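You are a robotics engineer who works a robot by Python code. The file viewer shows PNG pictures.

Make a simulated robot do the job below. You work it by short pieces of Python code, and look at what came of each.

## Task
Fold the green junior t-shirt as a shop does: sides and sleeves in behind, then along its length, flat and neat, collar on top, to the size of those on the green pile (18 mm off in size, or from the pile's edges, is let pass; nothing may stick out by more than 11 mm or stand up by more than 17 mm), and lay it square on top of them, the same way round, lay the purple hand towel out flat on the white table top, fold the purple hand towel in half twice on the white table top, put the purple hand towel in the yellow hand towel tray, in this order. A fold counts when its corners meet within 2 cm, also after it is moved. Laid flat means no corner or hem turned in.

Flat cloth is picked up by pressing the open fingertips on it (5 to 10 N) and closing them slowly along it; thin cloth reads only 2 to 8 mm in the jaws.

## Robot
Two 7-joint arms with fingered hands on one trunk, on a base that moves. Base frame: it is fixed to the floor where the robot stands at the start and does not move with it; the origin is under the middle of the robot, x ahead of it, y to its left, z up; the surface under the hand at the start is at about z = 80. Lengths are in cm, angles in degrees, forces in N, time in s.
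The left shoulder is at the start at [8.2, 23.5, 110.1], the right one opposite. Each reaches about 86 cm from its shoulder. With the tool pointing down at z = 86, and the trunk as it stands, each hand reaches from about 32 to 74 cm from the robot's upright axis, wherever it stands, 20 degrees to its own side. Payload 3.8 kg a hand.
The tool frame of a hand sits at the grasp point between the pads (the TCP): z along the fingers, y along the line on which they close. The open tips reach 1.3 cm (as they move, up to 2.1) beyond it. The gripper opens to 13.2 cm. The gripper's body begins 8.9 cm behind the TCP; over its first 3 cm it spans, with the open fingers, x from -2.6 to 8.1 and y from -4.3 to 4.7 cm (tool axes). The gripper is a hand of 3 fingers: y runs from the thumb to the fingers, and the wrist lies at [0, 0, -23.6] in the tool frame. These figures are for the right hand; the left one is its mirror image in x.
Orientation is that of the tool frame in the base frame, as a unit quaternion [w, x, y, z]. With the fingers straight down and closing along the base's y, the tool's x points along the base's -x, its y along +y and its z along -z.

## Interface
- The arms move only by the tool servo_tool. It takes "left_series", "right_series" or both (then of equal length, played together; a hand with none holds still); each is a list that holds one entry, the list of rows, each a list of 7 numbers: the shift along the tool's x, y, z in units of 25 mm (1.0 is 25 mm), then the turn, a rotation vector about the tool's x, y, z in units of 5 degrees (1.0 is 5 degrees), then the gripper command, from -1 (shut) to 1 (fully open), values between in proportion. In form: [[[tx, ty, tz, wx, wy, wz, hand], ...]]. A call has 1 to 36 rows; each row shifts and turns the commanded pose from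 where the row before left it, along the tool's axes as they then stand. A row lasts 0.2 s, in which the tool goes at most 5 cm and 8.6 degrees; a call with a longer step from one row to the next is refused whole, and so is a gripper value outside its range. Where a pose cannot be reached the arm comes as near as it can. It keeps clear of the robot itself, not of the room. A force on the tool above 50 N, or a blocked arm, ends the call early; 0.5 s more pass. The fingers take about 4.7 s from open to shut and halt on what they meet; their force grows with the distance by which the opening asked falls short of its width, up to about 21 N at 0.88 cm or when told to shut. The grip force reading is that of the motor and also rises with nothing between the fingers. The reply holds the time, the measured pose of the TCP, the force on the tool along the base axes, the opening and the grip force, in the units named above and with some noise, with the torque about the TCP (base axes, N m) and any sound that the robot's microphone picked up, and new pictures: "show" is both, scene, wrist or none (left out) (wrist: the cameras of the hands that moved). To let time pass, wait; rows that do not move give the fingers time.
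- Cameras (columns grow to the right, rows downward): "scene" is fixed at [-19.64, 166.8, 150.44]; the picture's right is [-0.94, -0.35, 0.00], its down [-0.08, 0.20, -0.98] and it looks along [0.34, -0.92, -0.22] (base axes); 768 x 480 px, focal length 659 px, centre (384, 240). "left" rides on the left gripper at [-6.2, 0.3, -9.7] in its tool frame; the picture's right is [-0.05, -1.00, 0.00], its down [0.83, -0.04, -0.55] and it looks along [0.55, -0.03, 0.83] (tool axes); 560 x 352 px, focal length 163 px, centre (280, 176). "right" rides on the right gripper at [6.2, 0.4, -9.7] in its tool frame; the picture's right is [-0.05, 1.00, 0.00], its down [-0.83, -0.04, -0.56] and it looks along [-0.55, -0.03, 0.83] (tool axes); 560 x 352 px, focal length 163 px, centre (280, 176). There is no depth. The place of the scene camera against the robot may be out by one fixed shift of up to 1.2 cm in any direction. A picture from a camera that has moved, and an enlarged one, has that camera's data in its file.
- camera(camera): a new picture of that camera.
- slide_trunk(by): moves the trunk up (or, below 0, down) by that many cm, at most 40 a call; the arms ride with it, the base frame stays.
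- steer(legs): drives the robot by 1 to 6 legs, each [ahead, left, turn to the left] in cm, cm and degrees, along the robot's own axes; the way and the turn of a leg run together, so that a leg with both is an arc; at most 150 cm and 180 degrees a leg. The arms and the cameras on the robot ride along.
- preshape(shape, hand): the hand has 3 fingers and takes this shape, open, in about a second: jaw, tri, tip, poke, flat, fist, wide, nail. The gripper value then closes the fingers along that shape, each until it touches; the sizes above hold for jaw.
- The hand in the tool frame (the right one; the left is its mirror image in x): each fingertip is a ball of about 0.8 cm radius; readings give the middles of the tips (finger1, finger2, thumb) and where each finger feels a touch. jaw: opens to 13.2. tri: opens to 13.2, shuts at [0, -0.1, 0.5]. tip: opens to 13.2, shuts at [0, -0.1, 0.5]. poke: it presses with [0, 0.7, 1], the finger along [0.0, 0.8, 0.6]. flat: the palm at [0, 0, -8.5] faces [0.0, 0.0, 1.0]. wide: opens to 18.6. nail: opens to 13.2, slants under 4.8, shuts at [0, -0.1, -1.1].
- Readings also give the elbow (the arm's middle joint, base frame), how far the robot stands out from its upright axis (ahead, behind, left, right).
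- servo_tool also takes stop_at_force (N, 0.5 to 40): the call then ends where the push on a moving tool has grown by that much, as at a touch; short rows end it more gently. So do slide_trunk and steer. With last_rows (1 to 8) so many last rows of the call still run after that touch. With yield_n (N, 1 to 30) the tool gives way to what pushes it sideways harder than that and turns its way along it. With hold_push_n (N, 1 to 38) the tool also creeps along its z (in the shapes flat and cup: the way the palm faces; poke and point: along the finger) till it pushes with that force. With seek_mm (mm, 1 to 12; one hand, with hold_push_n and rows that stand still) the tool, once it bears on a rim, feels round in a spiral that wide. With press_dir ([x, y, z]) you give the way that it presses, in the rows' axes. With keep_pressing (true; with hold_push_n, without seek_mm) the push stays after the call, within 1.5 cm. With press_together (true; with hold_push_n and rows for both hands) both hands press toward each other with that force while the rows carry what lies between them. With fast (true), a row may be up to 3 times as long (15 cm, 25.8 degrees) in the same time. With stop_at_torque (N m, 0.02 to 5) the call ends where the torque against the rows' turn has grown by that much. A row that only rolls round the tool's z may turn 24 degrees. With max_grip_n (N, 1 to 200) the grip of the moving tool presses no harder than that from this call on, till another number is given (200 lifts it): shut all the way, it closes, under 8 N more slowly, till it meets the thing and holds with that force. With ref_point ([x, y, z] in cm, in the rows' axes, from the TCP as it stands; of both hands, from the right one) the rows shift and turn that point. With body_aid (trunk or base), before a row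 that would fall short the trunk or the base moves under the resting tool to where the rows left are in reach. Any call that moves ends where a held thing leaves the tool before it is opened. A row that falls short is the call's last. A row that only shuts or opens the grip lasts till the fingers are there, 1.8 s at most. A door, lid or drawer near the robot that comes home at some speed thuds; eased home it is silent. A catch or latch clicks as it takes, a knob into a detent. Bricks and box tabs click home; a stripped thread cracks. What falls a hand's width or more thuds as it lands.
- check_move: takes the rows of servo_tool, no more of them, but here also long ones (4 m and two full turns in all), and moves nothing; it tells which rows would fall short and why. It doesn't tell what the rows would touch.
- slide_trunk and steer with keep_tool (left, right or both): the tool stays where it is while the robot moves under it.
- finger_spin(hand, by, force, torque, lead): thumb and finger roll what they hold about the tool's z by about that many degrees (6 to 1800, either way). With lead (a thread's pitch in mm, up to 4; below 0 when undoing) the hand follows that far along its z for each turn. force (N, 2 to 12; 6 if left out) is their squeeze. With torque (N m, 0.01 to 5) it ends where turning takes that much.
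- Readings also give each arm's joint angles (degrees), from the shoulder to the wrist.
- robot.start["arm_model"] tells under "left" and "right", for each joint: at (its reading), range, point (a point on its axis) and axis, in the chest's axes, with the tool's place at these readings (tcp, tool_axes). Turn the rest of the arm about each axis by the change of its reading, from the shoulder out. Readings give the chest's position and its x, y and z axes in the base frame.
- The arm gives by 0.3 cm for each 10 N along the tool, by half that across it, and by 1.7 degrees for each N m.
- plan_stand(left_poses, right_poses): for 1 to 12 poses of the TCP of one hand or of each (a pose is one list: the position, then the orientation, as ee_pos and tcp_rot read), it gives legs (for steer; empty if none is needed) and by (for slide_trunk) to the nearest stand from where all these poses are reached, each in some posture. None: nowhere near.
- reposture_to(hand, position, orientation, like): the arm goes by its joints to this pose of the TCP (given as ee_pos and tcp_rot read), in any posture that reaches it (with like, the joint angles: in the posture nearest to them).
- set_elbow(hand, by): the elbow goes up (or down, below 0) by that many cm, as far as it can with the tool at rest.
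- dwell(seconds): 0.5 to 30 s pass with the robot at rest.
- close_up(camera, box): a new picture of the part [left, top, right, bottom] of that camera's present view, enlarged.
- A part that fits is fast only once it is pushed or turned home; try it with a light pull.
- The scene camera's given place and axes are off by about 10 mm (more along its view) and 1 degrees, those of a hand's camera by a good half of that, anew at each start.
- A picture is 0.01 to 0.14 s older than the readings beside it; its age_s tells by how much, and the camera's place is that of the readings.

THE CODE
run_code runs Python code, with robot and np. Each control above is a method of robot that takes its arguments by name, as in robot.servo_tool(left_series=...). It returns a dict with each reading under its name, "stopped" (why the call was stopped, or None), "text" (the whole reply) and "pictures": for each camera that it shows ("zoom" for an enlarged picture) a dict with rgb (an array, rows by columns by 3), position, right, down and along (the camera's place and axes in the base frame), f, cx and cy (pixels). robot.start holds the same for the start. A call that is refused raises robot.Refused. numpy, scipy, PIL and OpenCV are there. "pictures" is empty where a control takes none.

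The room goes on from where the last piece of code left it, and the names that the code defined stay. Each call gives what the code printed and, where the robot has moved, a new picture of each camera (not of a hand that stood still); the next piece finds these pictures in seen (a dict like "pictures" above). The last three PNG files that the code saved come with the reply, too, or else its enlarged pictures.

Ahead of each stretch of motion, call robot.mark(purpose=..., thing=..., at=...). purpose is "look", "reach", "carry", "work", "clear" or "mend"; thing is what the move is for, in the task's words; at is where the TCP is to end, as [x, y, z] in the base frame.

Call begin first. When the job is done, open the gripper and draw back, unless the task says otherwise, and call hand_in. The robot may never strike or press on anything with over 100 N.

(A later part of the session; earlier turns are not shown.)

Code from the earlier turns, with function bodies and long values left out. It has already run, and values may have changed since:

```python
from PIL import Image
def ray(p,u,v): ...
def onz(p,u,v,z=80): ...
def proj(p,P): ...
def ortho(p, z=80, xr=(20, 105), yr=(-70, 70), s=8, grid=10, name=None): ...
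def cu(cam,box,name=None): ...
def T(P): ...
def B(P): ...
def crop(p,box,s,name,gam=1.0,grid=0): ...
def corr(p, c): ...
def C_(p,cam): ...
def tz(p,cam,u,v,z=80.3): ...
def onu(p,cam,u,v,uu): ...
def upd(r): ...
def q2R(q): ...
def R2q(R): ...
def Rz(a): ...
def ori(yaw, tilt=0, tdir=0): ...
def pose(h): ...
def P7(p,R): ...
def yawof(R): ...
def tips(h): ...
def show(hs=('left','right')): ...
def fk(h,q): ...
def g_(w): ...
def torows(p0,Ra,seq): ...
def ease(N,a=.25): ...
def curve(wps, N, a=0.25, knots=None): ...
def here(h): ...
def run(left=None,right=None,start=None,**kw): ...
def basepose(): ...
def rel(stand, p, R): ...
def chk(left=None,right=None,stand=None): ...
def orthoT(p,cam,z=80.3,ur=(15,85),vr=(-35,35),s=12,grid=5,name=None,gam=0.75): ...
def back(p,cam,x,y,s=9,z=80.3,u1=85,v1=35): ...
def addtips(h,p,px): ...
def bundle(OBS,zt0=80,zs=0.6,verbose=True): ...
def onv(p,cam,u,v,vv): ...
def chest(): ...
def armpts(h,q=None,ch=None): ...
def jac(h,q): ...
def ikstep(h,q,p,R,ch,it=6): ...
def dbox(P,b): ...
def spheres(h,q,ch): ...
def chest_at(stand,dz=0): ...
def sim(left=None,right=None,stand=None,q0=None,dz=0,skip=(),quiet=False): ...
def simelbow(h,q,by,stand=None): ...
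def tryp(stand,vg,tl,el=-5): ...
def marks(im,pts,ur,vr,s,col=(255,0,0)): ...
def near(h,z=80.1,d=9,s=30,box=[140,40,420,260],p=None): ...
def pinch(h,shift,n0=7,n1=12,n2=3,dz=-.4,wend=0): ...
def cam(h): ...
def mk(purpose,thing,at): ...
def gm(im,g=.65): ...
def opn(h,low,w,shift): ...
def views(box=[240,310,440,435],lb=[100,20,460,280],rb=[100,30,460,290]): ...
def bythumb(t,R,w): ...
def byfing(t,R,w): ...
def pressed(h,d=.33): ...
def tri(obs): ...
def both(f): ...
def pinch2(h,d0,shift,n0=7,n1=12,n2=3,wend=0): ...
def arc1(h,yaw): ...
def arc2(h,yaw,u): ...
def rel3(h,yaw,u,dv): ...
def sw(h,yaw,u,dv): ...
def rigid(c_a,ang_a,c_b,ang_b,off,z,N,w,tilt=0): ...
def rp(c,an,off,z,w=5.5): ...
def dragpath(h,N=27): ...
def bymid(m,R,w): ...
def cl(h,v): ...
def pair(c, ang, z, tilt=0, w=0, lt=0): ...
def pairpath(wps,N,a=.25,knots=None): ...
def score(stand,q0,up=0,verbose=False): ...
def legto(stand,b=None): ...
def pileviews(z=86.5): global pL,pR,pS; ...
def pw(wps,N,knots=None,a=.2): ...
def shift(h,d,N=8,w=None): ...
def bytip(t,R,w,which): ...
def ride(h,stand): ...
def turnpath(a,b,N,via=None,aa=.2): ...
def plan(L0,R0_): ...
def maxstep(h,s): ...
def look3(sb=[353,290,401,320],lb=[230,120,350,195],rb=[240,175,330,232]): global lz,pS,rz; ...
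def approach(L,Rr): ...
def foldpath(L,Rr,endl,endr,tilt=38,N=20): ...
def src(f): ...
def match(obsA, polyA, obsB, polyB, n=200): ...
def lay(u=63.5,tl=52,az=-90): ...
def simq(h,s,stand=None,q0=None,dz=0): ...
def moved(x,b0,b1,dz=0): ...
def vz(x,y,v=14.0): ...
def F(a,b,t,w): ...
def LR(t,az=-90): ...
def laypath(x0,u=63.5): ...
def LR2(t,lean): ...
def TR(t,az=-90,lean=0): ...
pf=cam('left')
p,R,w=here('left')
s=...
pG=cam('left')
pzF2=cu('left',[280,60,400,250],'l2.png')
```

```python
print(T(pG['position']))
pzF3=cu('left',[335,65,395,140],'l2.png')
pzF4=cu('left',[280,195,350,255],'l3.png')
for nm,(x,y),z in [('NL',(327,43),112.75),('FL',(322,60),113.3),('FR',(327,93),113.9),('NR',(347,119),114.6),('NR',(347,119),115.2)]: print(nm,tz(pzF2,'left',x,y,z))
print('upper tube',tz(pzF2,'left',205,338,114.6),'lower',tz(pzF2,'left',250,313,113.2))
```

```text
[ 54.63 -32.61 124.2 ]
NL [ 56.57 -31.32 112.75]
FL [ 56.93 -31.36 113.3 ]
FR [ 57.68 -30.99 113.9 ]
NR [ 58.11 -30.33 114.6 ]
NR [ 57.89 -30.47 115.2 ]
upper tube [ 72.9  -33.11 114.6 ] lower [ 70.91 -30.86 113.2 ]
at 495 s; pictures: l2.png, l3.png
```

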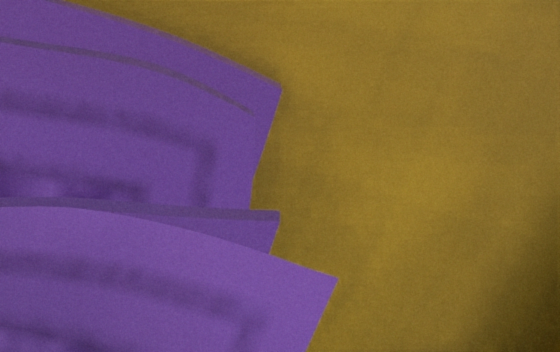

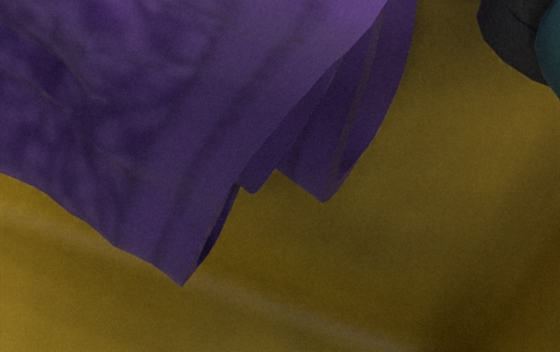

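```python
x0=here('left')
s=curve([x0,bythumb([62.3,-29.6,114.4],TR(15,lean=8),9.4),bythumb([63.0,-29.4,117.2],TR(19,lean=10),9.0),bythumb([68.5,-29.6,118.0],TR(27,lean=16),8.6),bythumb([70.8,-30.0,117.0],TR(29,lean=18),8.5)],18)
print(maxstep('left',s)); sim(left=s); chk(left=s)
```

```text
(np.float64(1.1243093786624794), np.float64(1.7287147955397577))
left ikerr 0.0 q [104.  71. -75.  56. -83.  73. 151.] elb [ 49.09   1.73 130.2 ] {} 
    qmin [104.  64. -78.  56. -83.  73. 151.] qmax [108.  71. -75.  61. -81.  88. 162.]
  arm-arm (36.9, 3, 'upper', 'upper')
every row is in reach
left fingertips at the last pose, as now bent (base frame): [[77.4, -13.4, 121.2], [79.5, -12.7, 122.0], [76.8, -3.8, 116.8]]
at 495 s; pictures: scene
```

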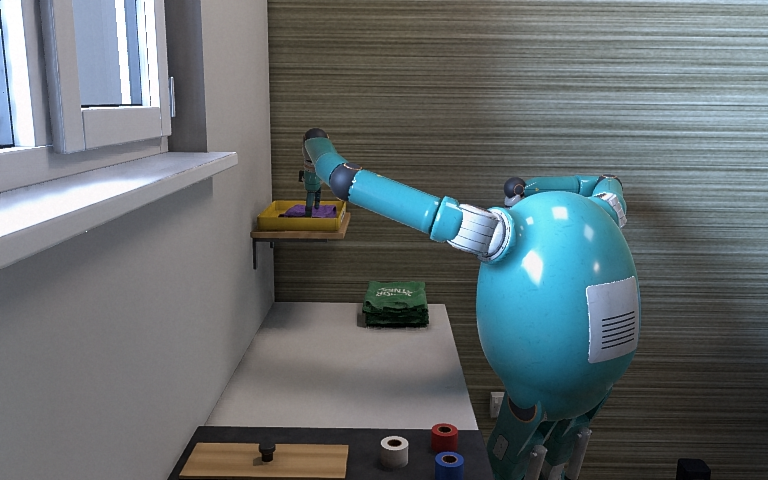

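```python
mk('mend','purple hand towel',s[-1][0])
r=run(left=s[:8],stop_at_force=4)
show(('left',))
pH=cam('left')
pzH=cu('left',[290,30,400,130],'l2.png')
pzH2=cu('left',[260,150,370,240],'l3.png')
```

```text
left err [-0.04 -0.01 -0.02] ang 0.2
t 498.0 stopped None base [-1.99 -3.15] -56.3 chest [ -2.94  -1.52 118.27]
left [ 62.82 -34.28 119.48] yaw 176.2 z [ 0.17 -0.34 -0.93] w 9.01 gf 0.0 F [ 0.09 -0.03  0.  ] 
   J [106.7, 67.2, -74.4, 59.9, -82.7, 86.8, 161.5] elb [ 48.25  -0.21 131.21] tips [[-1.21, 5.34, 0.52], [1.23, 5.21, 0.53], [0.0, -5.38, 0.35]]
at 498 s; pictures: scene, left, l2.png, l3.png
```

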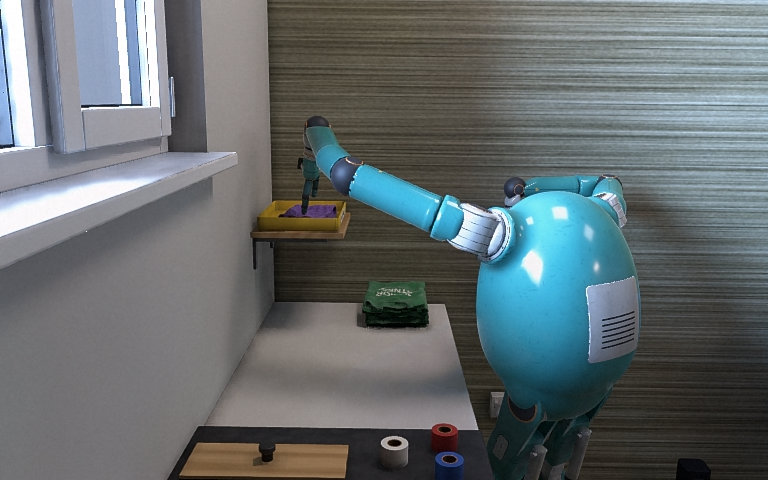

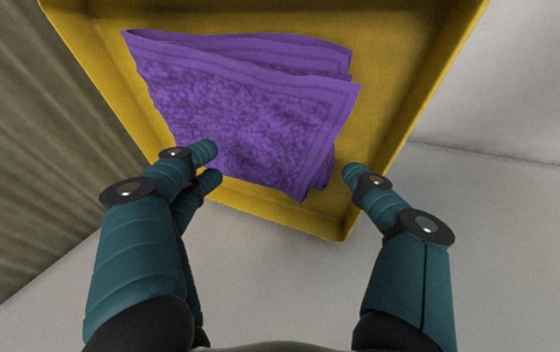

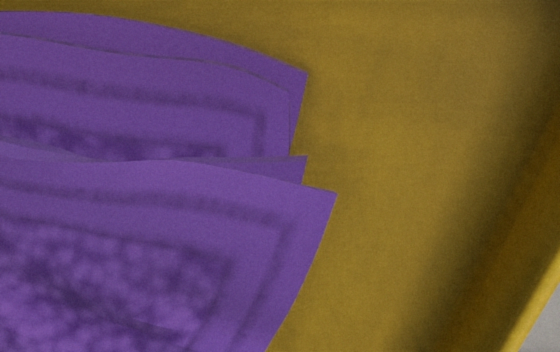

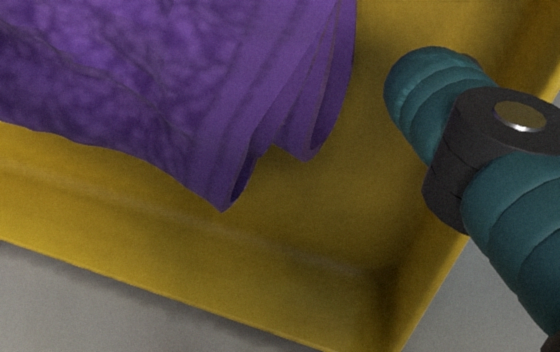

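```python
r=run(left=s[8:])
show(('left',)); print(tips('left'))
pI=cam('left')
pzI=cu('left',[270,90,380,200],'l2.png')
pzI2=cu('left',[300,0,420,90],'l3.png')
ps=cu('scene',[255,185,350,230],'s1.png')
print(T(pH['position']),T(pI['position']))
for nm,(x,y),z in [('NL',(308,73),112.75),('FL',(289,92),113.3),('FR',(307,157),113.9),('NR',(337,193),114.6)]: print(nm,tz(pzH,'left',x,y,z))
```

```text
left err [0.01 0.03 0.06] ang 0.3
t 500.4 stopped None base [-1.99 -3.15] -56.3 chest [ -2.94  -1.5  118.27]
left [ 69.94 -34.24 119.74] yaw 169.9 z [ 0.27 -0.49 -0.83] w 8.42 gf 0.0 F [ 0.19 -0.07  0.  ] 
   J [103.5, 70.7, -74.9, 56.1, -83.2, 73.4, 150.5] elb [ 49.04   1.73 130.12] tips [[-1.17, 5.03, 0.5], [1.18, 4.97, 0.54], [-0.06, -5.18, 0.41]]
[[ 68.18 -38.87 121.27]
 [ 70.44 -38.85 121.94]
 [ 70.8  -29.9  117.  ]]
[ 54.91 -31.29 127.48] [ 61.23 -29.78 126.06]
NL [ 56.5  -31.33 112.75]
FL [ 56.74 -31.59 113.3 ]
FR [ 57.66 -30.97 113.9 ]
NR [ 58.05 -30.29 114.6 ]
at 500 s; pictures: scene, left, l2.png, l3.png, s1.png
```

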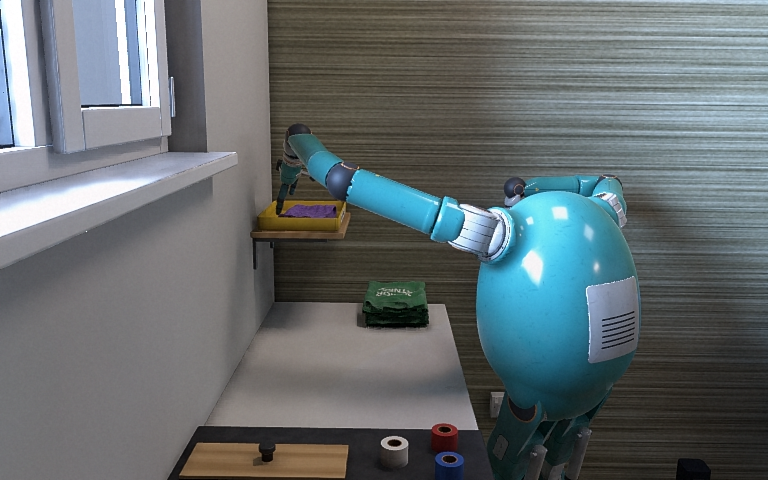

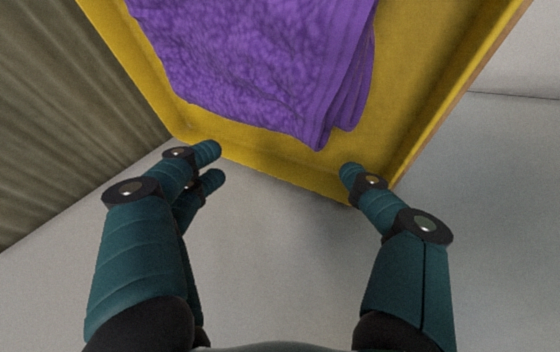

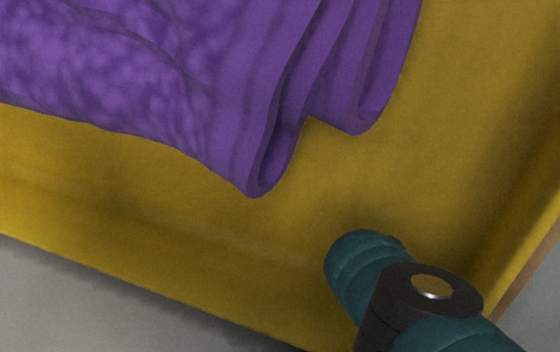

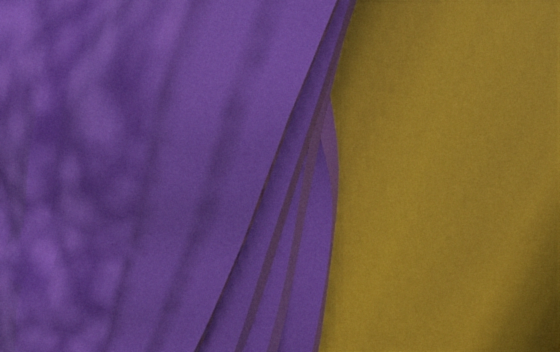

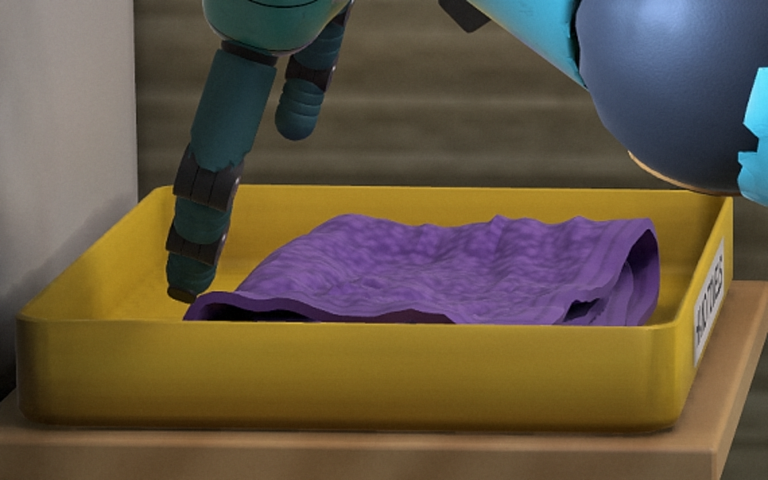

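```python
print('upper',tri([('left',pzI,256,197),('left',pzH2,224,211)]),tri([('left',pzI,256,197),('left',pzF4,183,286)]))
print('lower',tri([('left',pzI,358,135),('left',pzH2,308,161)]),tri([('left',pzI,358,135),('left',pzF4,324,203)]))
print('thumb by scene',onv(ps,'scene',191,276,-29.9))
print('upper by scene',onv(ps,'scene',183,320,-33),onv(ps,'scene',215,292,-32.8))
for z in (114,114.5): print(tz(pzI,'left',256,197,z))
for z in (113,113.3): print(tz(pzI,'left',358,135,z))
crop(pzI,[180,40,440,260],4,'l3g.png',gam=0.55,grid=20)
orthoT(pH,'left',z=114,ur=(51,78),vr=(-60,-25),s=26,grid=2,name='o1.png',gam=0.6)
```

```text
upper (array([ 71.1 , -32.97, 115.54]), [0.11, 0.11]) (array([ 70.96, -32.97, 115.71]), [0.17, 0.17])
lower (array([ 69.44, -30.91, 114.18]), [0.08, 0.08]) (array([ 69.43, -30.98, 114.25]), [0.17, 0.16])
thumb by scene [ 70.75 -29.9  117.07]
upper by scene [ 71.59 -33.   114.85] [ 70.34 -32.8  115.96]
[ 72.45 -33.33 114.  ]
[ 71.99 -33.18 114.5 ]
[ 70.22 -30.96 113.  ]
[ 70.01 -30.93 113.3 ]
at 500 s; pictures: l3g.png, o1.png
```

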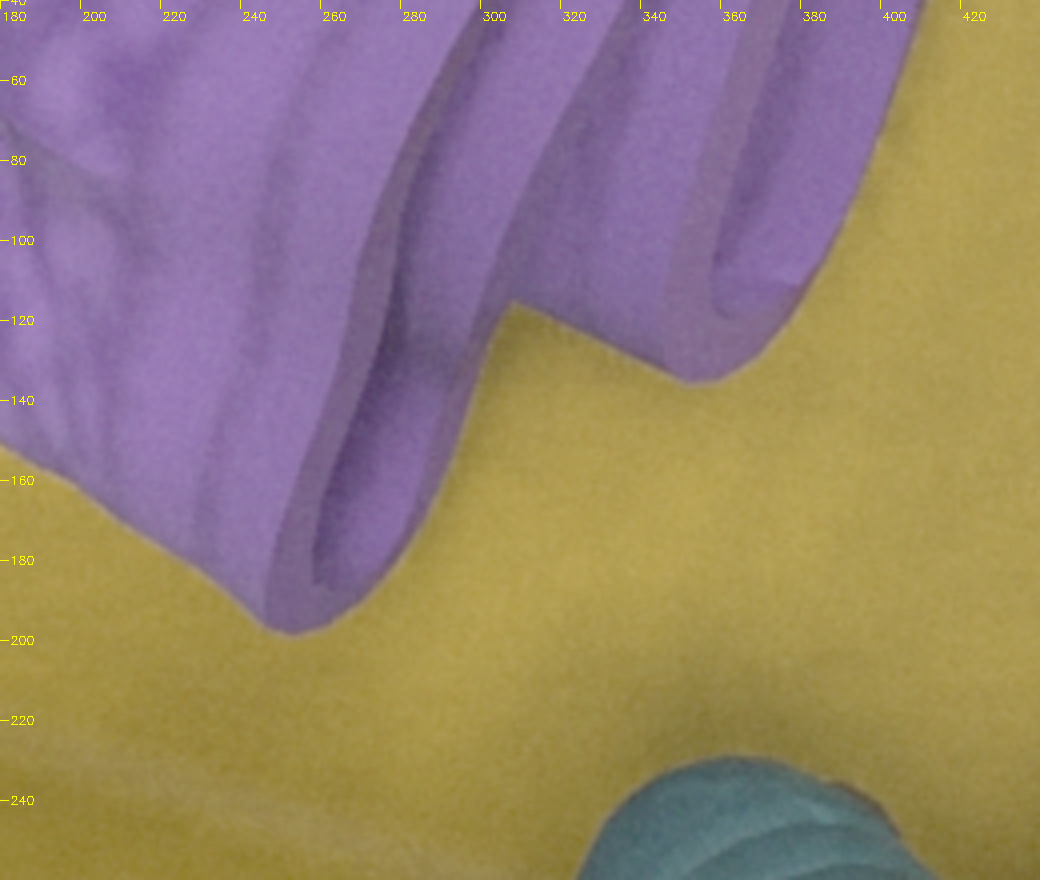

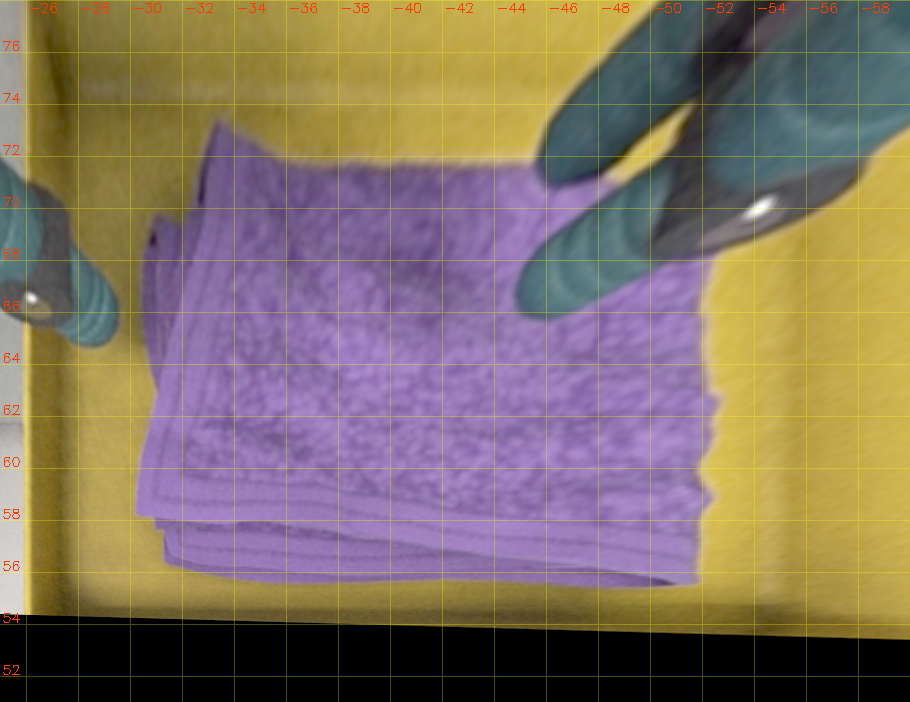

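```python
x0=here('left')
s=curve([x0,bythumb([70.1,-30.8,115.3],TR(30,lean=17),8.0),bythumb([70.0,-32.2,114.85],TR(32,lean=16),7.2),bythumb([70.0,-33.8,114.95],TR(40,lean=12),5.0)],16)
print(maxstep('left',s)); sim(left=s)
mk('mend','purple hand towel',s[-1][0])
r=run(left=s,stop_at_force=4)
show(('left',)); print(tips('left'))
pzI=cu('left',[240,90,400,250],'l2.png')
ps=cu('scene',[255,185,350,230],'s1.png')
```

```text
(np.float64(0.6754236732627423), np.float64(1.3855789364154836))
left ikerr 0.0 q [ 95.  73. -70.  58. -74.  64. 148.] elb [ 50.17   3.48 127.46] {'tray': (5.5, 15, 'palm')} 
    qmin [ 95.  71. -75.  56. -83.  64. 148.] qmax [103.  73. -70.  59. -74.  73. 152.]
  arm-arm (37.0, 6, 'upper', 'upper')
left err [-0.02 -0.01 -0.03] ang 0.5
t 504.1 stopped None base [-1.99 -3.15] -56.3 chest [ -2.95  -1.51 118.27]
left [ 69.47 -36.12 117.33] yaw 170.7 z [ 0.16 -0.64 -0.75] w 5.02 gf 0.1 F [0.13 0.06 0.1 ] 
   J [95.1, 73.2, -69.4, 58.6, -74.5, 63.7, 148.6] elb [ 50.21   3.42 127.39] tips [[-1.23, 3.31, 0.54], [1.22, 3.26, 0.52], [0.0, -3.43, 0.41]]
[[ 67.93 -39.01 118.75]
 [ 70.33 -38.94 119.24]
 [ 69.97 -33.75 114.87]]
at 504 s; pictures: scene, left, l2.png, s1.png
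```

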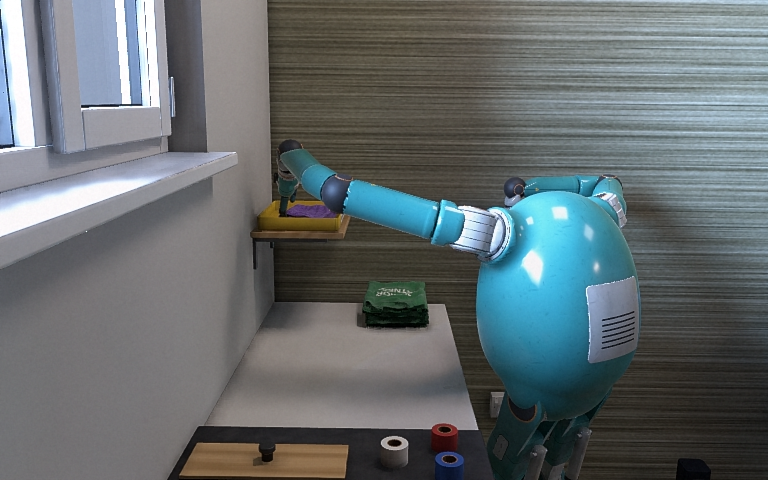

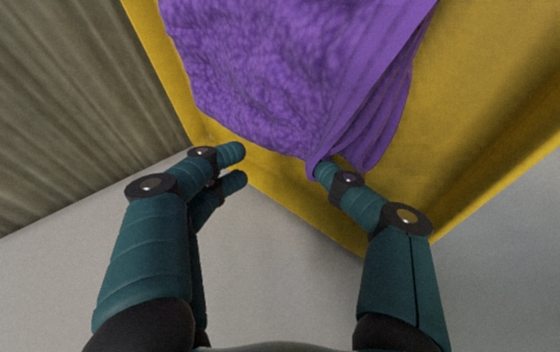

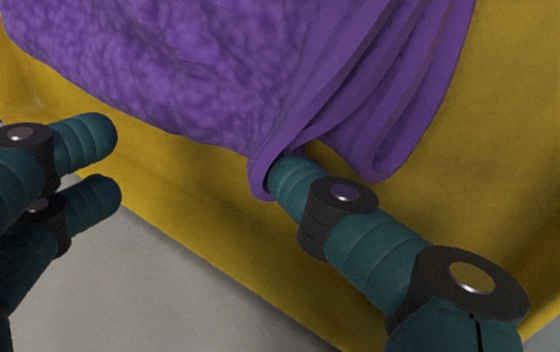

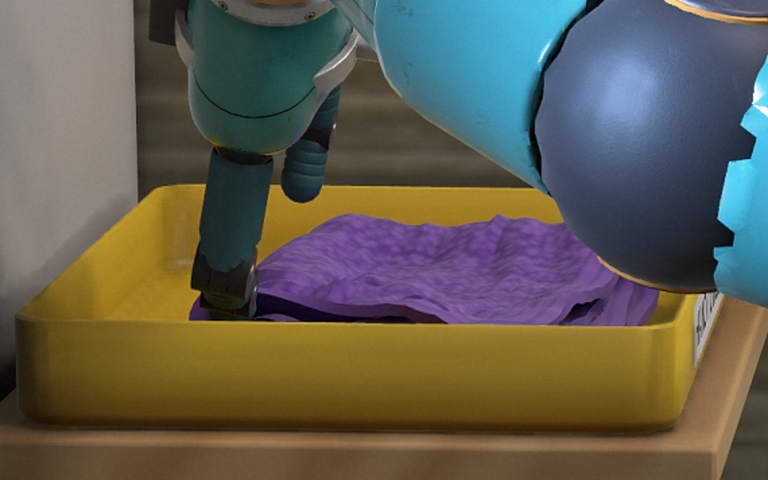

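```python
x0=here('left')
Rk=TR(20,lean=14)
s=curve([x0,bythumb([70.1,-33.5,114.6],TR(30,lean=13),4.4),bythumb([70.2,-33.4,114.15],Rk,3.6)],9)
s2=[bythumb([70.2,-33.4,114.15+0.1*i],TR(20+1.5*i,lean=14),w_) for i,w_ in enumerate(np.linspace(3.6,0.8,8)[1:])]
print(maxstep('left',s)); sim(left=s+s2)
for x in [s[-1]]+s2[1::2]:
    p,R,w=x; print((p+R@np.array([-1.2,w/2+0.8,0.5])).round(2),(p+R@np.array([1.2,w/2+0.8,0.5])).round(2),(p+R@np.array([0,-w/2-0.85,0.4])).round(2),round(w,1))
r=run(left=s,stop_at_force=2.5)
show(('left',)); print(tips('left'))
pzI=cu('left',[220,90,400,250],'l2.png')
ps=cu('scene',[255,185,350,230],'s1.png')
```

```text
(np.float64(0.31617992003944667), np.float64(2.9468214274008315))
left ikerr 0.0 q [ 99.  71. -74.  56. -80.  72. 150.] elb [ 49.63   1.77 128.4 ] {'tray': (4.8, 15, 'cam')} 
    qmin [ 96.  59. -78.  40. -83.  64. 147.] qmax [104.  73. -70.  58. -75.  80. 150.]
  arm-arm (37.0, 13, 'upper', 'upper')
[ 68.62 -38.37 115.51] [ 70.95 -38.37 116.09] [ 70.2  -33.4  114.15] 3.6
[ 68.66 -37.58 115.45] [ 70.99 -37.58 116.03] [ 70.2  -33.4  114.25] 2.8
[ 68.69 -36.76 115.54] [ 71.02 -36.76 116.12] [ 70.2  -33.4  114.45] 2.0
[ 68.74 -35.97 115.55] [ 71.07 -35.97 116.13] [ 70.2  -33.4  114.65] 1.2
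left err [ 0.01  0.07 -0.01] ang 0.2
t 506.3 stopped None base [-1.99 -3.15] -56.3 chest [ -2.94  -1.54 118.27]
left [ 69.9  -35.68 115.38] yaw 174.7 z [ 0.23 -0.34 -0.91] w 3.52 gf 0.1 F [ 0.32 -0.01  0.3 ] 
   J [103.8, 59.7, -77.8, 40.3, -83.4, 80.0, 146.9] elb [ 47.53  -4.2  129.21] tips [[-1.17, 2.62, 0.55], [1.16, 2.63, 0.53], [0.02, -2.65, 0.45]]
[[ 68.67 -38.33 115.46]
 [ 70.92 -38.34 116.05]
 [ 70.25 -33.35 114.1 ]]
at 506 s; pictures: scene, left, l2.png, s1.png
```

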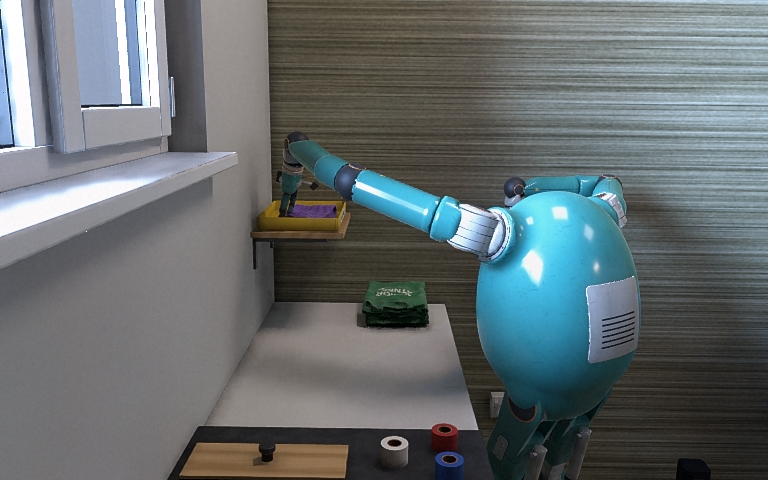

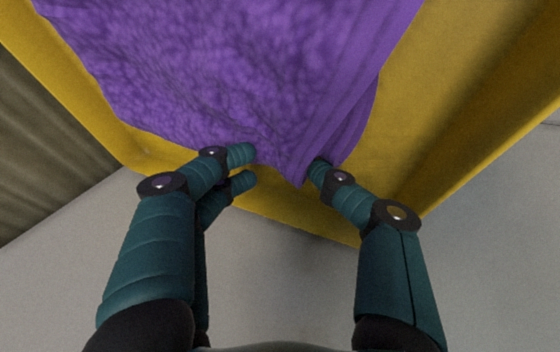

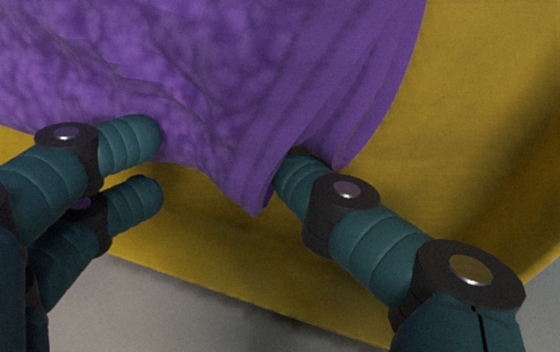

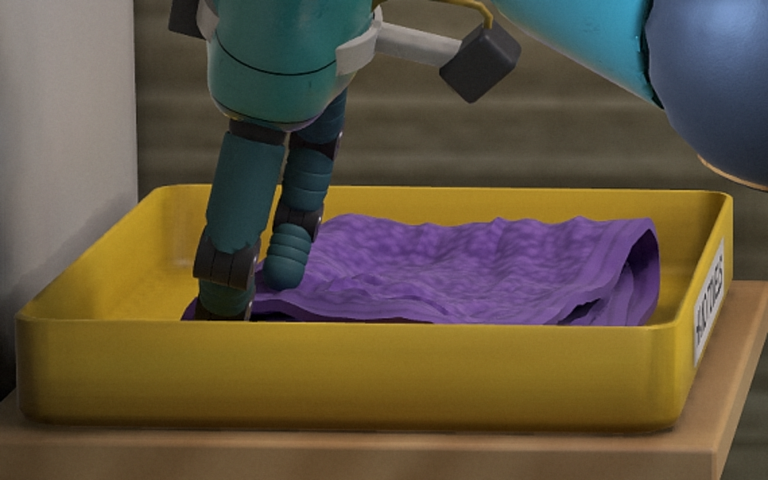

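```python
s2=[bythumb([70.25,-33.4,113.95],Rk,3.6),bythumb([70.25,-33.4,113.8],Rk,3.6)]
s2+=[bythumb([70.25,-33.4,113.85+0.11*i],TR(20+1.2*i,lean=14),w_) for i,w_ in enumerate(np.linspace(3.6,0.8,9)[1:])]
pe,Re,_=s2[-1]
s2+=[(pe,Re,w_) for w_ in (0.4,0,0,0)]
r=run(left=s2,max_grip_n=8)
show(('left',)); print(tips('left'))
pzI=cu('left',[220,90,400,250],'l2.png')
ps=cu('scene',[255,185,350,230],'s1.png')
```

```text
left err [ 0.02 -0.07  0.05] ang 0.3
t 509.7 stopped None base [-1.99 -3.15] -56.3 chest [ -2.95  -1.51 118.27]
left [ 70.05 -34.38 115.59] yaw 172.8 z [ 0.21 -0.47 -0.86] w 0.69 gf 7.6 F [0.03 0.09 0.2 ] 
   J [99.3, 69.7, -74.3, 54.5, -80.6, 72.4, 150.0] elb [ 49.51   1.25 128.41] tips [[-1.24, 0.84, 0.33], [1.24, 0.73, 0.41], [0.0, -0.91, 0.16]]
[[ 68.82 -35.28 115.39]
 [ 71.25 -35.22 115.87]
 [ 70.18 -33.65 115.04]]
at 510 s; pictures: scene, left, l2.png, s1.png
```

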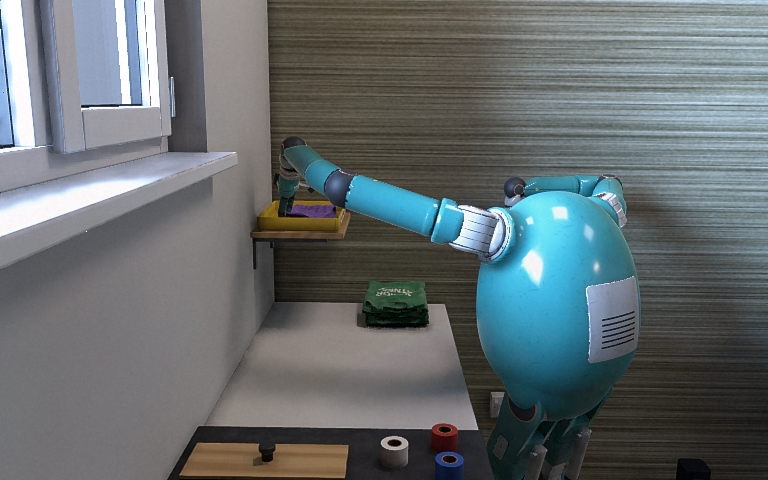

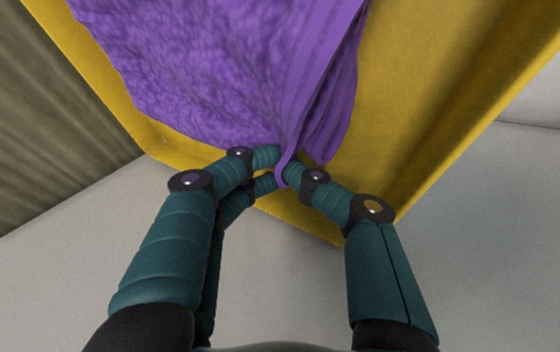

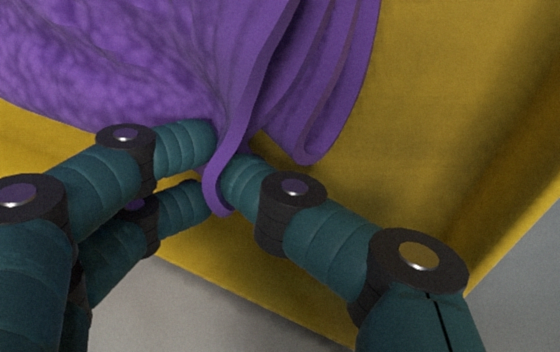

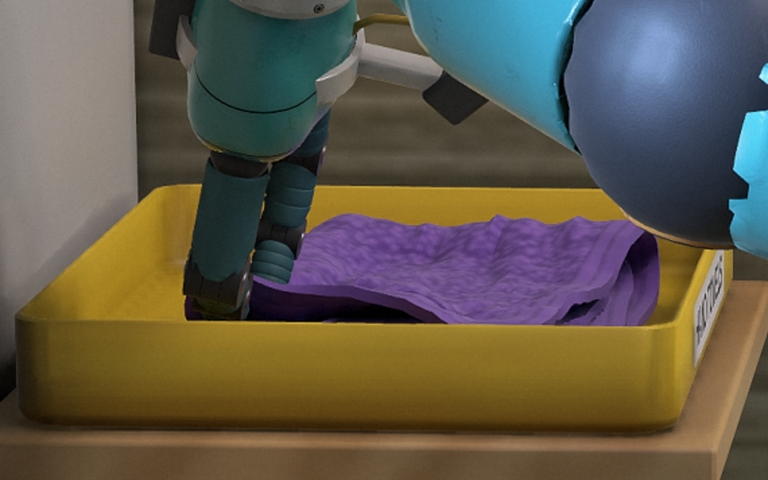

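```python
print('lower before',tz(pzI,'left',305,165,113.5))
x0=here('left')
s=curve([x0,(np.array([69.8,-34.2,117.8]),TR(36,lean=11),0),(np.array([68.8,-32.4,119.0]),TR(46,lean=6),0),(np.array([67.6,-30.2,119.0]),TR(52,lean=2),0)],14)
print(maxstep('left',s)); sim(left=s)
mk('mend','purple hand towel',s[-1][0])
r=run(left=s,stop_at_force=4)
show(('left',)); print(tips('left'))
pJ=cam('left')
pzI=cu('left',[220,20,440,250],'l2.png')
ps=cu('scene',[255,185,350,230],'s1.png')
```

```text
lower before [ 70.22 -31.9  113.5 ]
(np.float64(0.8436332390202215), np.float64(2.535362379839885))
left ikerr 0.0 q [ 84.  88. -61.  72. -56.  57. 145.] elb [ 50.48  12.27 126.43] {'tray': (4.9, 0, 'cam')} 
    qmin [ 84.  70. -74.  54. -80.  57. 145.] qmax [ 99.  88. -61.  72. -56.  72. 150.]
  arm-arm (37.0, 0, 'upper', 'upper')
left err [ 0.04  0.1  -0.02] ang 0.3
t 513.3 stopped None base [-1.99 -3.15] -56.3 chest [ -2.95  -1.5  118.28]
left [ 67.64 -30.1  118.98] yaw 176.9 z [ 0.02 -0.79 -0.61] w 0.53 gf 7.7 F [ 0.21 -0.29  0.  ] 
   J [83.0, 87.9, -60.6, 71.6, -56.3, 57.1, 144.6] elb [ 50.48  12.39 126.39] tips [[-1.24, 0.84, 0.33], [1.24, 0.73, 0.41], [0.0, -0.91, 0.16]]
[[ 66.38 -30.87 119.39]
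 [ 68.87 -30.88 119.35]
 [ 67.68 -29.67 118.16]]
at 514 s; pictures: scene, left, l2.png, s1.png
```

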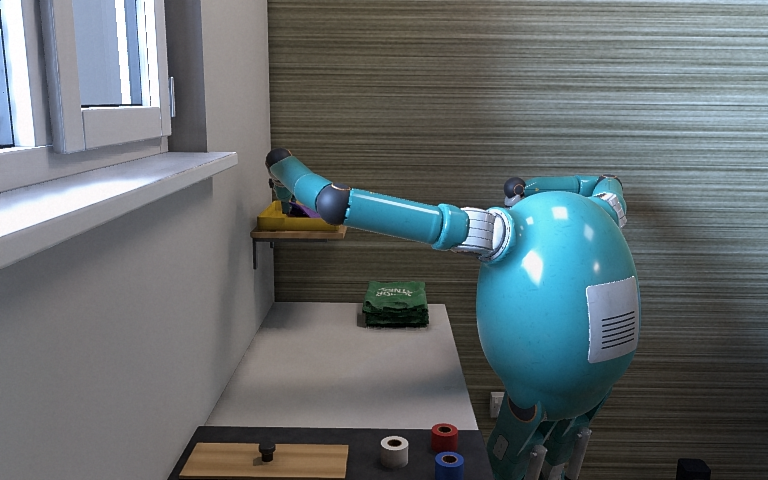

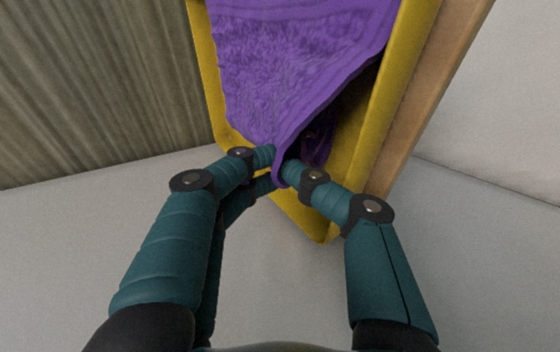

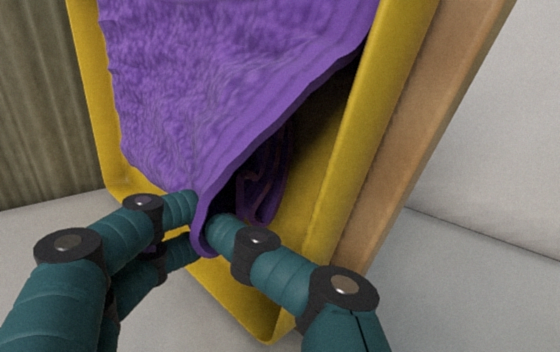

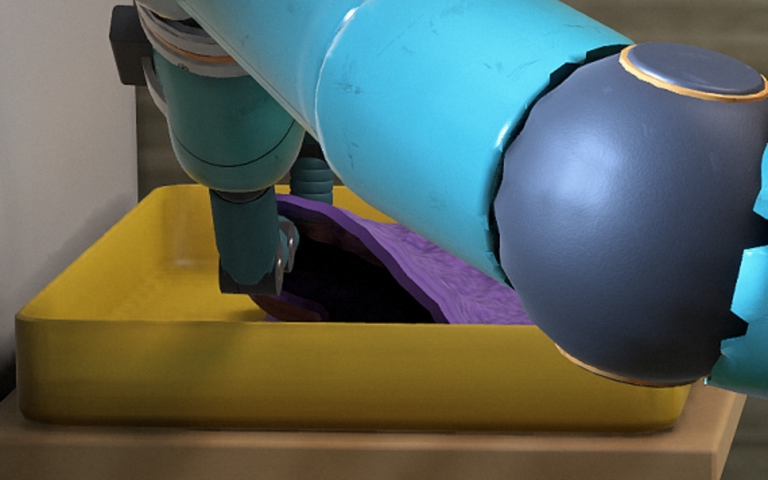

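```python
pzJ=cu('left',[280,70,380,190],'l2.png')
crop(pzJ,[150,0,420,352],3.2,'l3g.png',gam=0.4,grid=20)
print(T(pJ['position']))
for z in (113.0,113.5): print('lower',tz(pzI,'left',266,224,z))
for x,y in [(375,35),(312,258)]: print('rim',tz(pzI,'left',x,y,115.75))
print('fold',tz(pzI,'left',103,30,115),tz(pzI,'left',120,130,115))
for z in (114.5,115.5): print('top hem',tz(pzI,'left',362,40,z))
```

```text
[ 61.12 -22.6  125.  ]
lower [ 69.81 -30.92 113.  ]
lower [ 69.44 -30.57 113.5 ]
rim [ 60.4  -26.63 115.75]
rim [ 68.19 -26.21 115.75]
fold [ 59.13 -49.56 115.  ] [ 67.07 -49.38 115.  ]
top hem [ 60.42 -27.56 114.5 ]
top hem [ 60.49 -27.08 115.5 ]
at 514 s; pictures: l2.png, l3g.png
```

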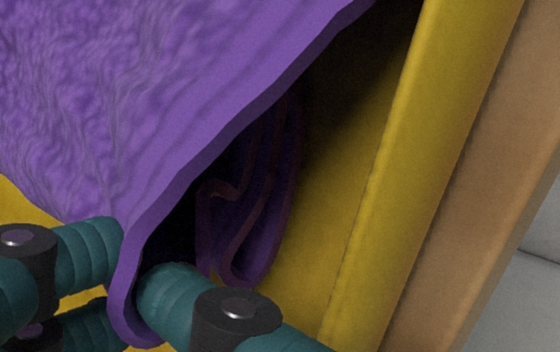

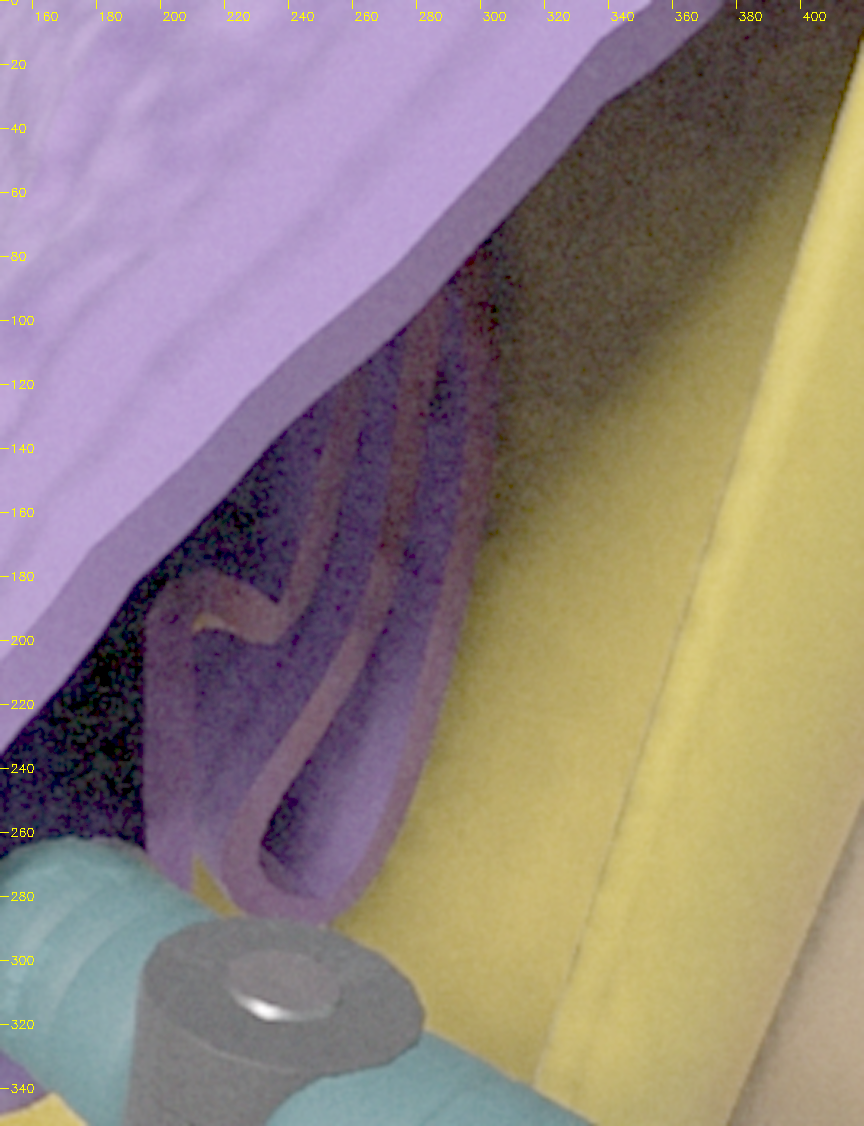

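```python
x0=here('left')
s=curve([x0,(np.array([68.4,-32.9,118.8]),TR(48,lean=2),0)],8)
r=run(left=s,stop_at_force=4)
show(('left',)); print(tips('left'))
pJ=cam('left')
pzI=cu('left',[190,0,440,250],'l2.png')
pzJ=cu('left',[280,70,380,190],'l3.png')
crop(pzJ,[150,0,420,352],3.2,'l3g.png',gam=0.4,grid=20)
ps=cu('scene',[255,185,350,230])
```

```text
left err [ 0.03 -0.08 -0.04] ang 0.6
t 515.6 stopped None base [-1.99 -3.15] -56.3 chest [ -2.94  -1.5  118.27]
left [ 68.43 -32.98 118.76] yaw 178.1 z [ 0.02 -0.75 -0.66] w 0.51 gf 8.4 F [ 0.19 -0.07  0.2 ] 
   J [88.3, 80.2, -62.7, 62.0, -60.8, 62.8, 145.4] elb [ 50.73   7.82 126.42] tips [[-1.23, 0.79, 0.42], [1.24, 0.73, 0.41], [0.0, -0.91, 0.16]]
[[ 67.19 -33.82 119.04]
 [ 69.66 -33.77 119.07]
 [ 68.45 -32.5  117.97]]
at 516 s; pictures: scene, left, l2.png, l3.png, l3g.png
```

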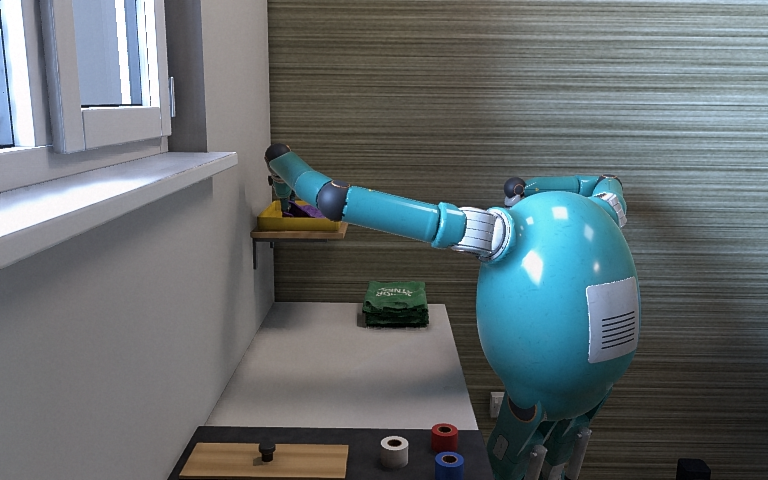

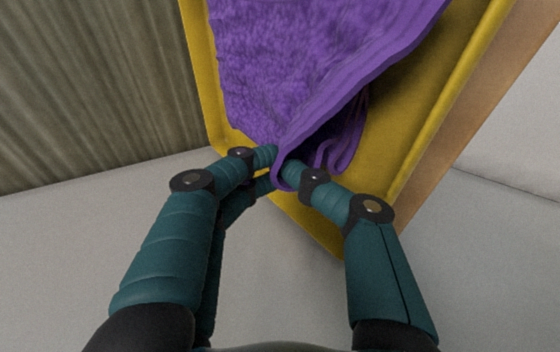

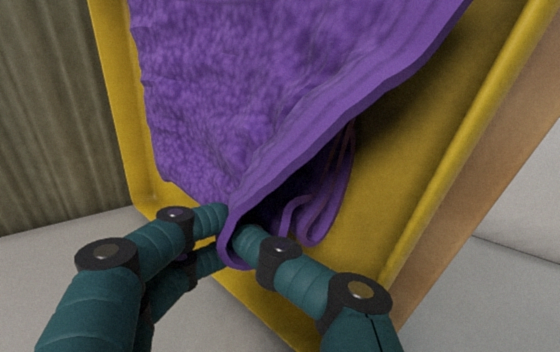

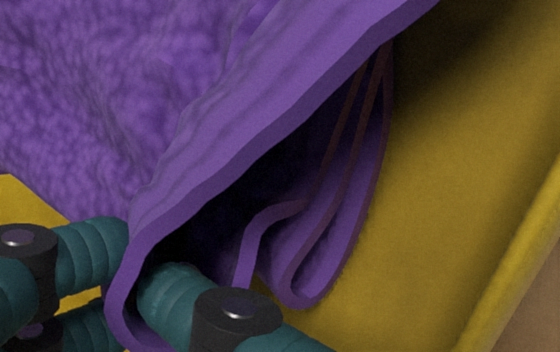

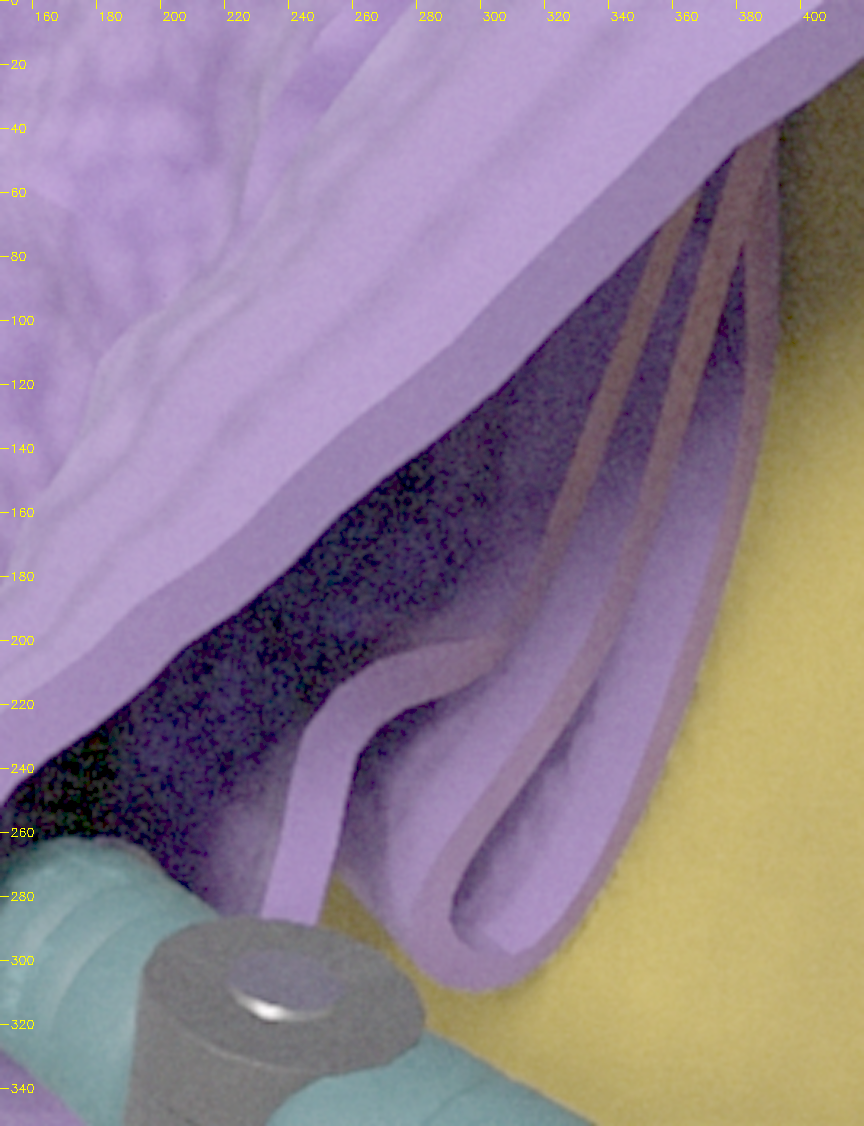

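```python
print(T(pJ['position']))
for z in (113.0,113.5): print('lower',tz(pzJ,'left',298,308,z))
print('bottom hem',tz(pzJ,'left',392,90,112.6),'second hem',tz(pzJ,'left',345,100,113.9),tz(pzJ,'left',305,205,114.2))
for z in (114.2,115,116,117): print(z,'top hem',tz(pzI,'left',465,3,z),tz(pzI,'left',420,58,z),tz(pzI,'left',355,115,z))
print('fold',tz(pzI,'left',130,20,115),tz(pzI,'left',150,140,115))
Image.fromarray(ps['rgb']).save('s1.png')
```

```text
[ 61.92 -25.87 125.31]
lower [ 70.39 -31.46 113.  ]
lower [ 70.04 -31.22 113.5 ]
bottom hem [ 63.94 -30.86 112.6 ] second hem [ 64.1 -31.3 113.9] [ 66.63 -31.47 114.2 ]
114.2 top hem [ 59.75 -28.4  114.2 ] [ 60.94 -28.99 114.2 ] [ 62.71 -30.55 114.2 ]
115 top hem [ 59.91 -28.21 115.  ] [ 61.01 -28.75 115.  ] [ 62.65 -30.2  115.  ]
116 top hem [ 60.1  -27.97 116.  ] [ 61.09 -28.46 116.  ] [ 62.58 -29.76 116.  ]
117 top hem [ 60.29 -27.72 117.  ] [ 61.18 -28.16 117.  ] [ 62.51 -29.33 117.  ]
fold [ 57.94 -49.68 115.  ] [ 66.51 -49.48 115.  ]
at 516 s; pictures: s1.png
```

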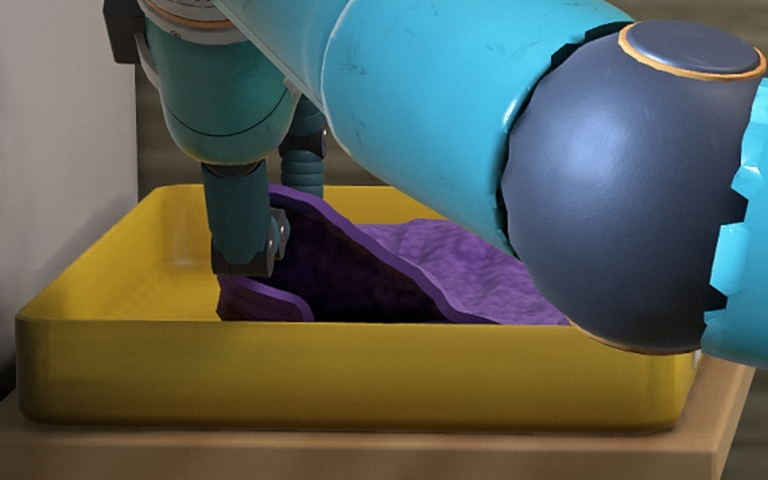

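```python
x0=here('left')
s=curve([x0,(np.array([69.7,-32.7,117.5]),TR(45,lean=5),0),(np.array([69.7,-32.5,116.0]),TR(42,lean=6),0)],9)
sim(left=s)
r=run(left=s,stop_at_force=3)
show(('left',)); print(tips('left'))
pJ=cam('left')
pzJ=cu('left',[260,60,400,220],'l3.png')
ps=cu('scene',[255,185,350,230],'s1.png')
```

```text
left ikerr 0.0 q [ 90.  79. -66.  61. -67.  64. 145.] elb [ 50.72   6.8  126.43] {'tray': (4.6, 8, 'palm'), 'wall': (5.7, 3, 'wrist')} 
    qmin [ 89.  79. -66.  60. -67.  63. 144.] qmax [ 90.  80. -63.  62. -61.  64. 145.]
  arm-arm (37.1, 0, 'upper', 'upper')
left err [-0.07 -0.04  0.57] ang 0.7
STOPPED stopped in row 9 (left hand): the force on the tool changed by as much as was asked; the commanded pose now lies on the row's line, as far along as the tool got
t 517.9 stopped stopped in row 9 (left hand): the force on the tool changed by as much as was asked; the commanded pose now lies on the row's line, as far along as the tool got base [-1.99 -3.15] -56.3 chest [ -2.95  -1.51 118.27]
left [ 69.63 -32.54 116.57] yaw 173.9 z [ 0.08 -0.68 -0.73] w 0.46 gf 8.5 F [ 0.44 -0.26  0.9 ] 
   J [89.9, 78.7, -65.6, 61.0, -66.8, 64.4, 145.0] elb [ 50.73   6.86 126.5 ] tips [[-1.23, 0.79, 0.42], [1.24, 0.73, 0.41], [-0.04, -0.85, 0.32]]
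[[ 68.38 -33.4  116.66]
 [ 70.84 -33.36 116.9 ]
 [ 69.68 -32.13 115.76]]
at 518 s; pictures: scene, left, l3.png, s1.png
```

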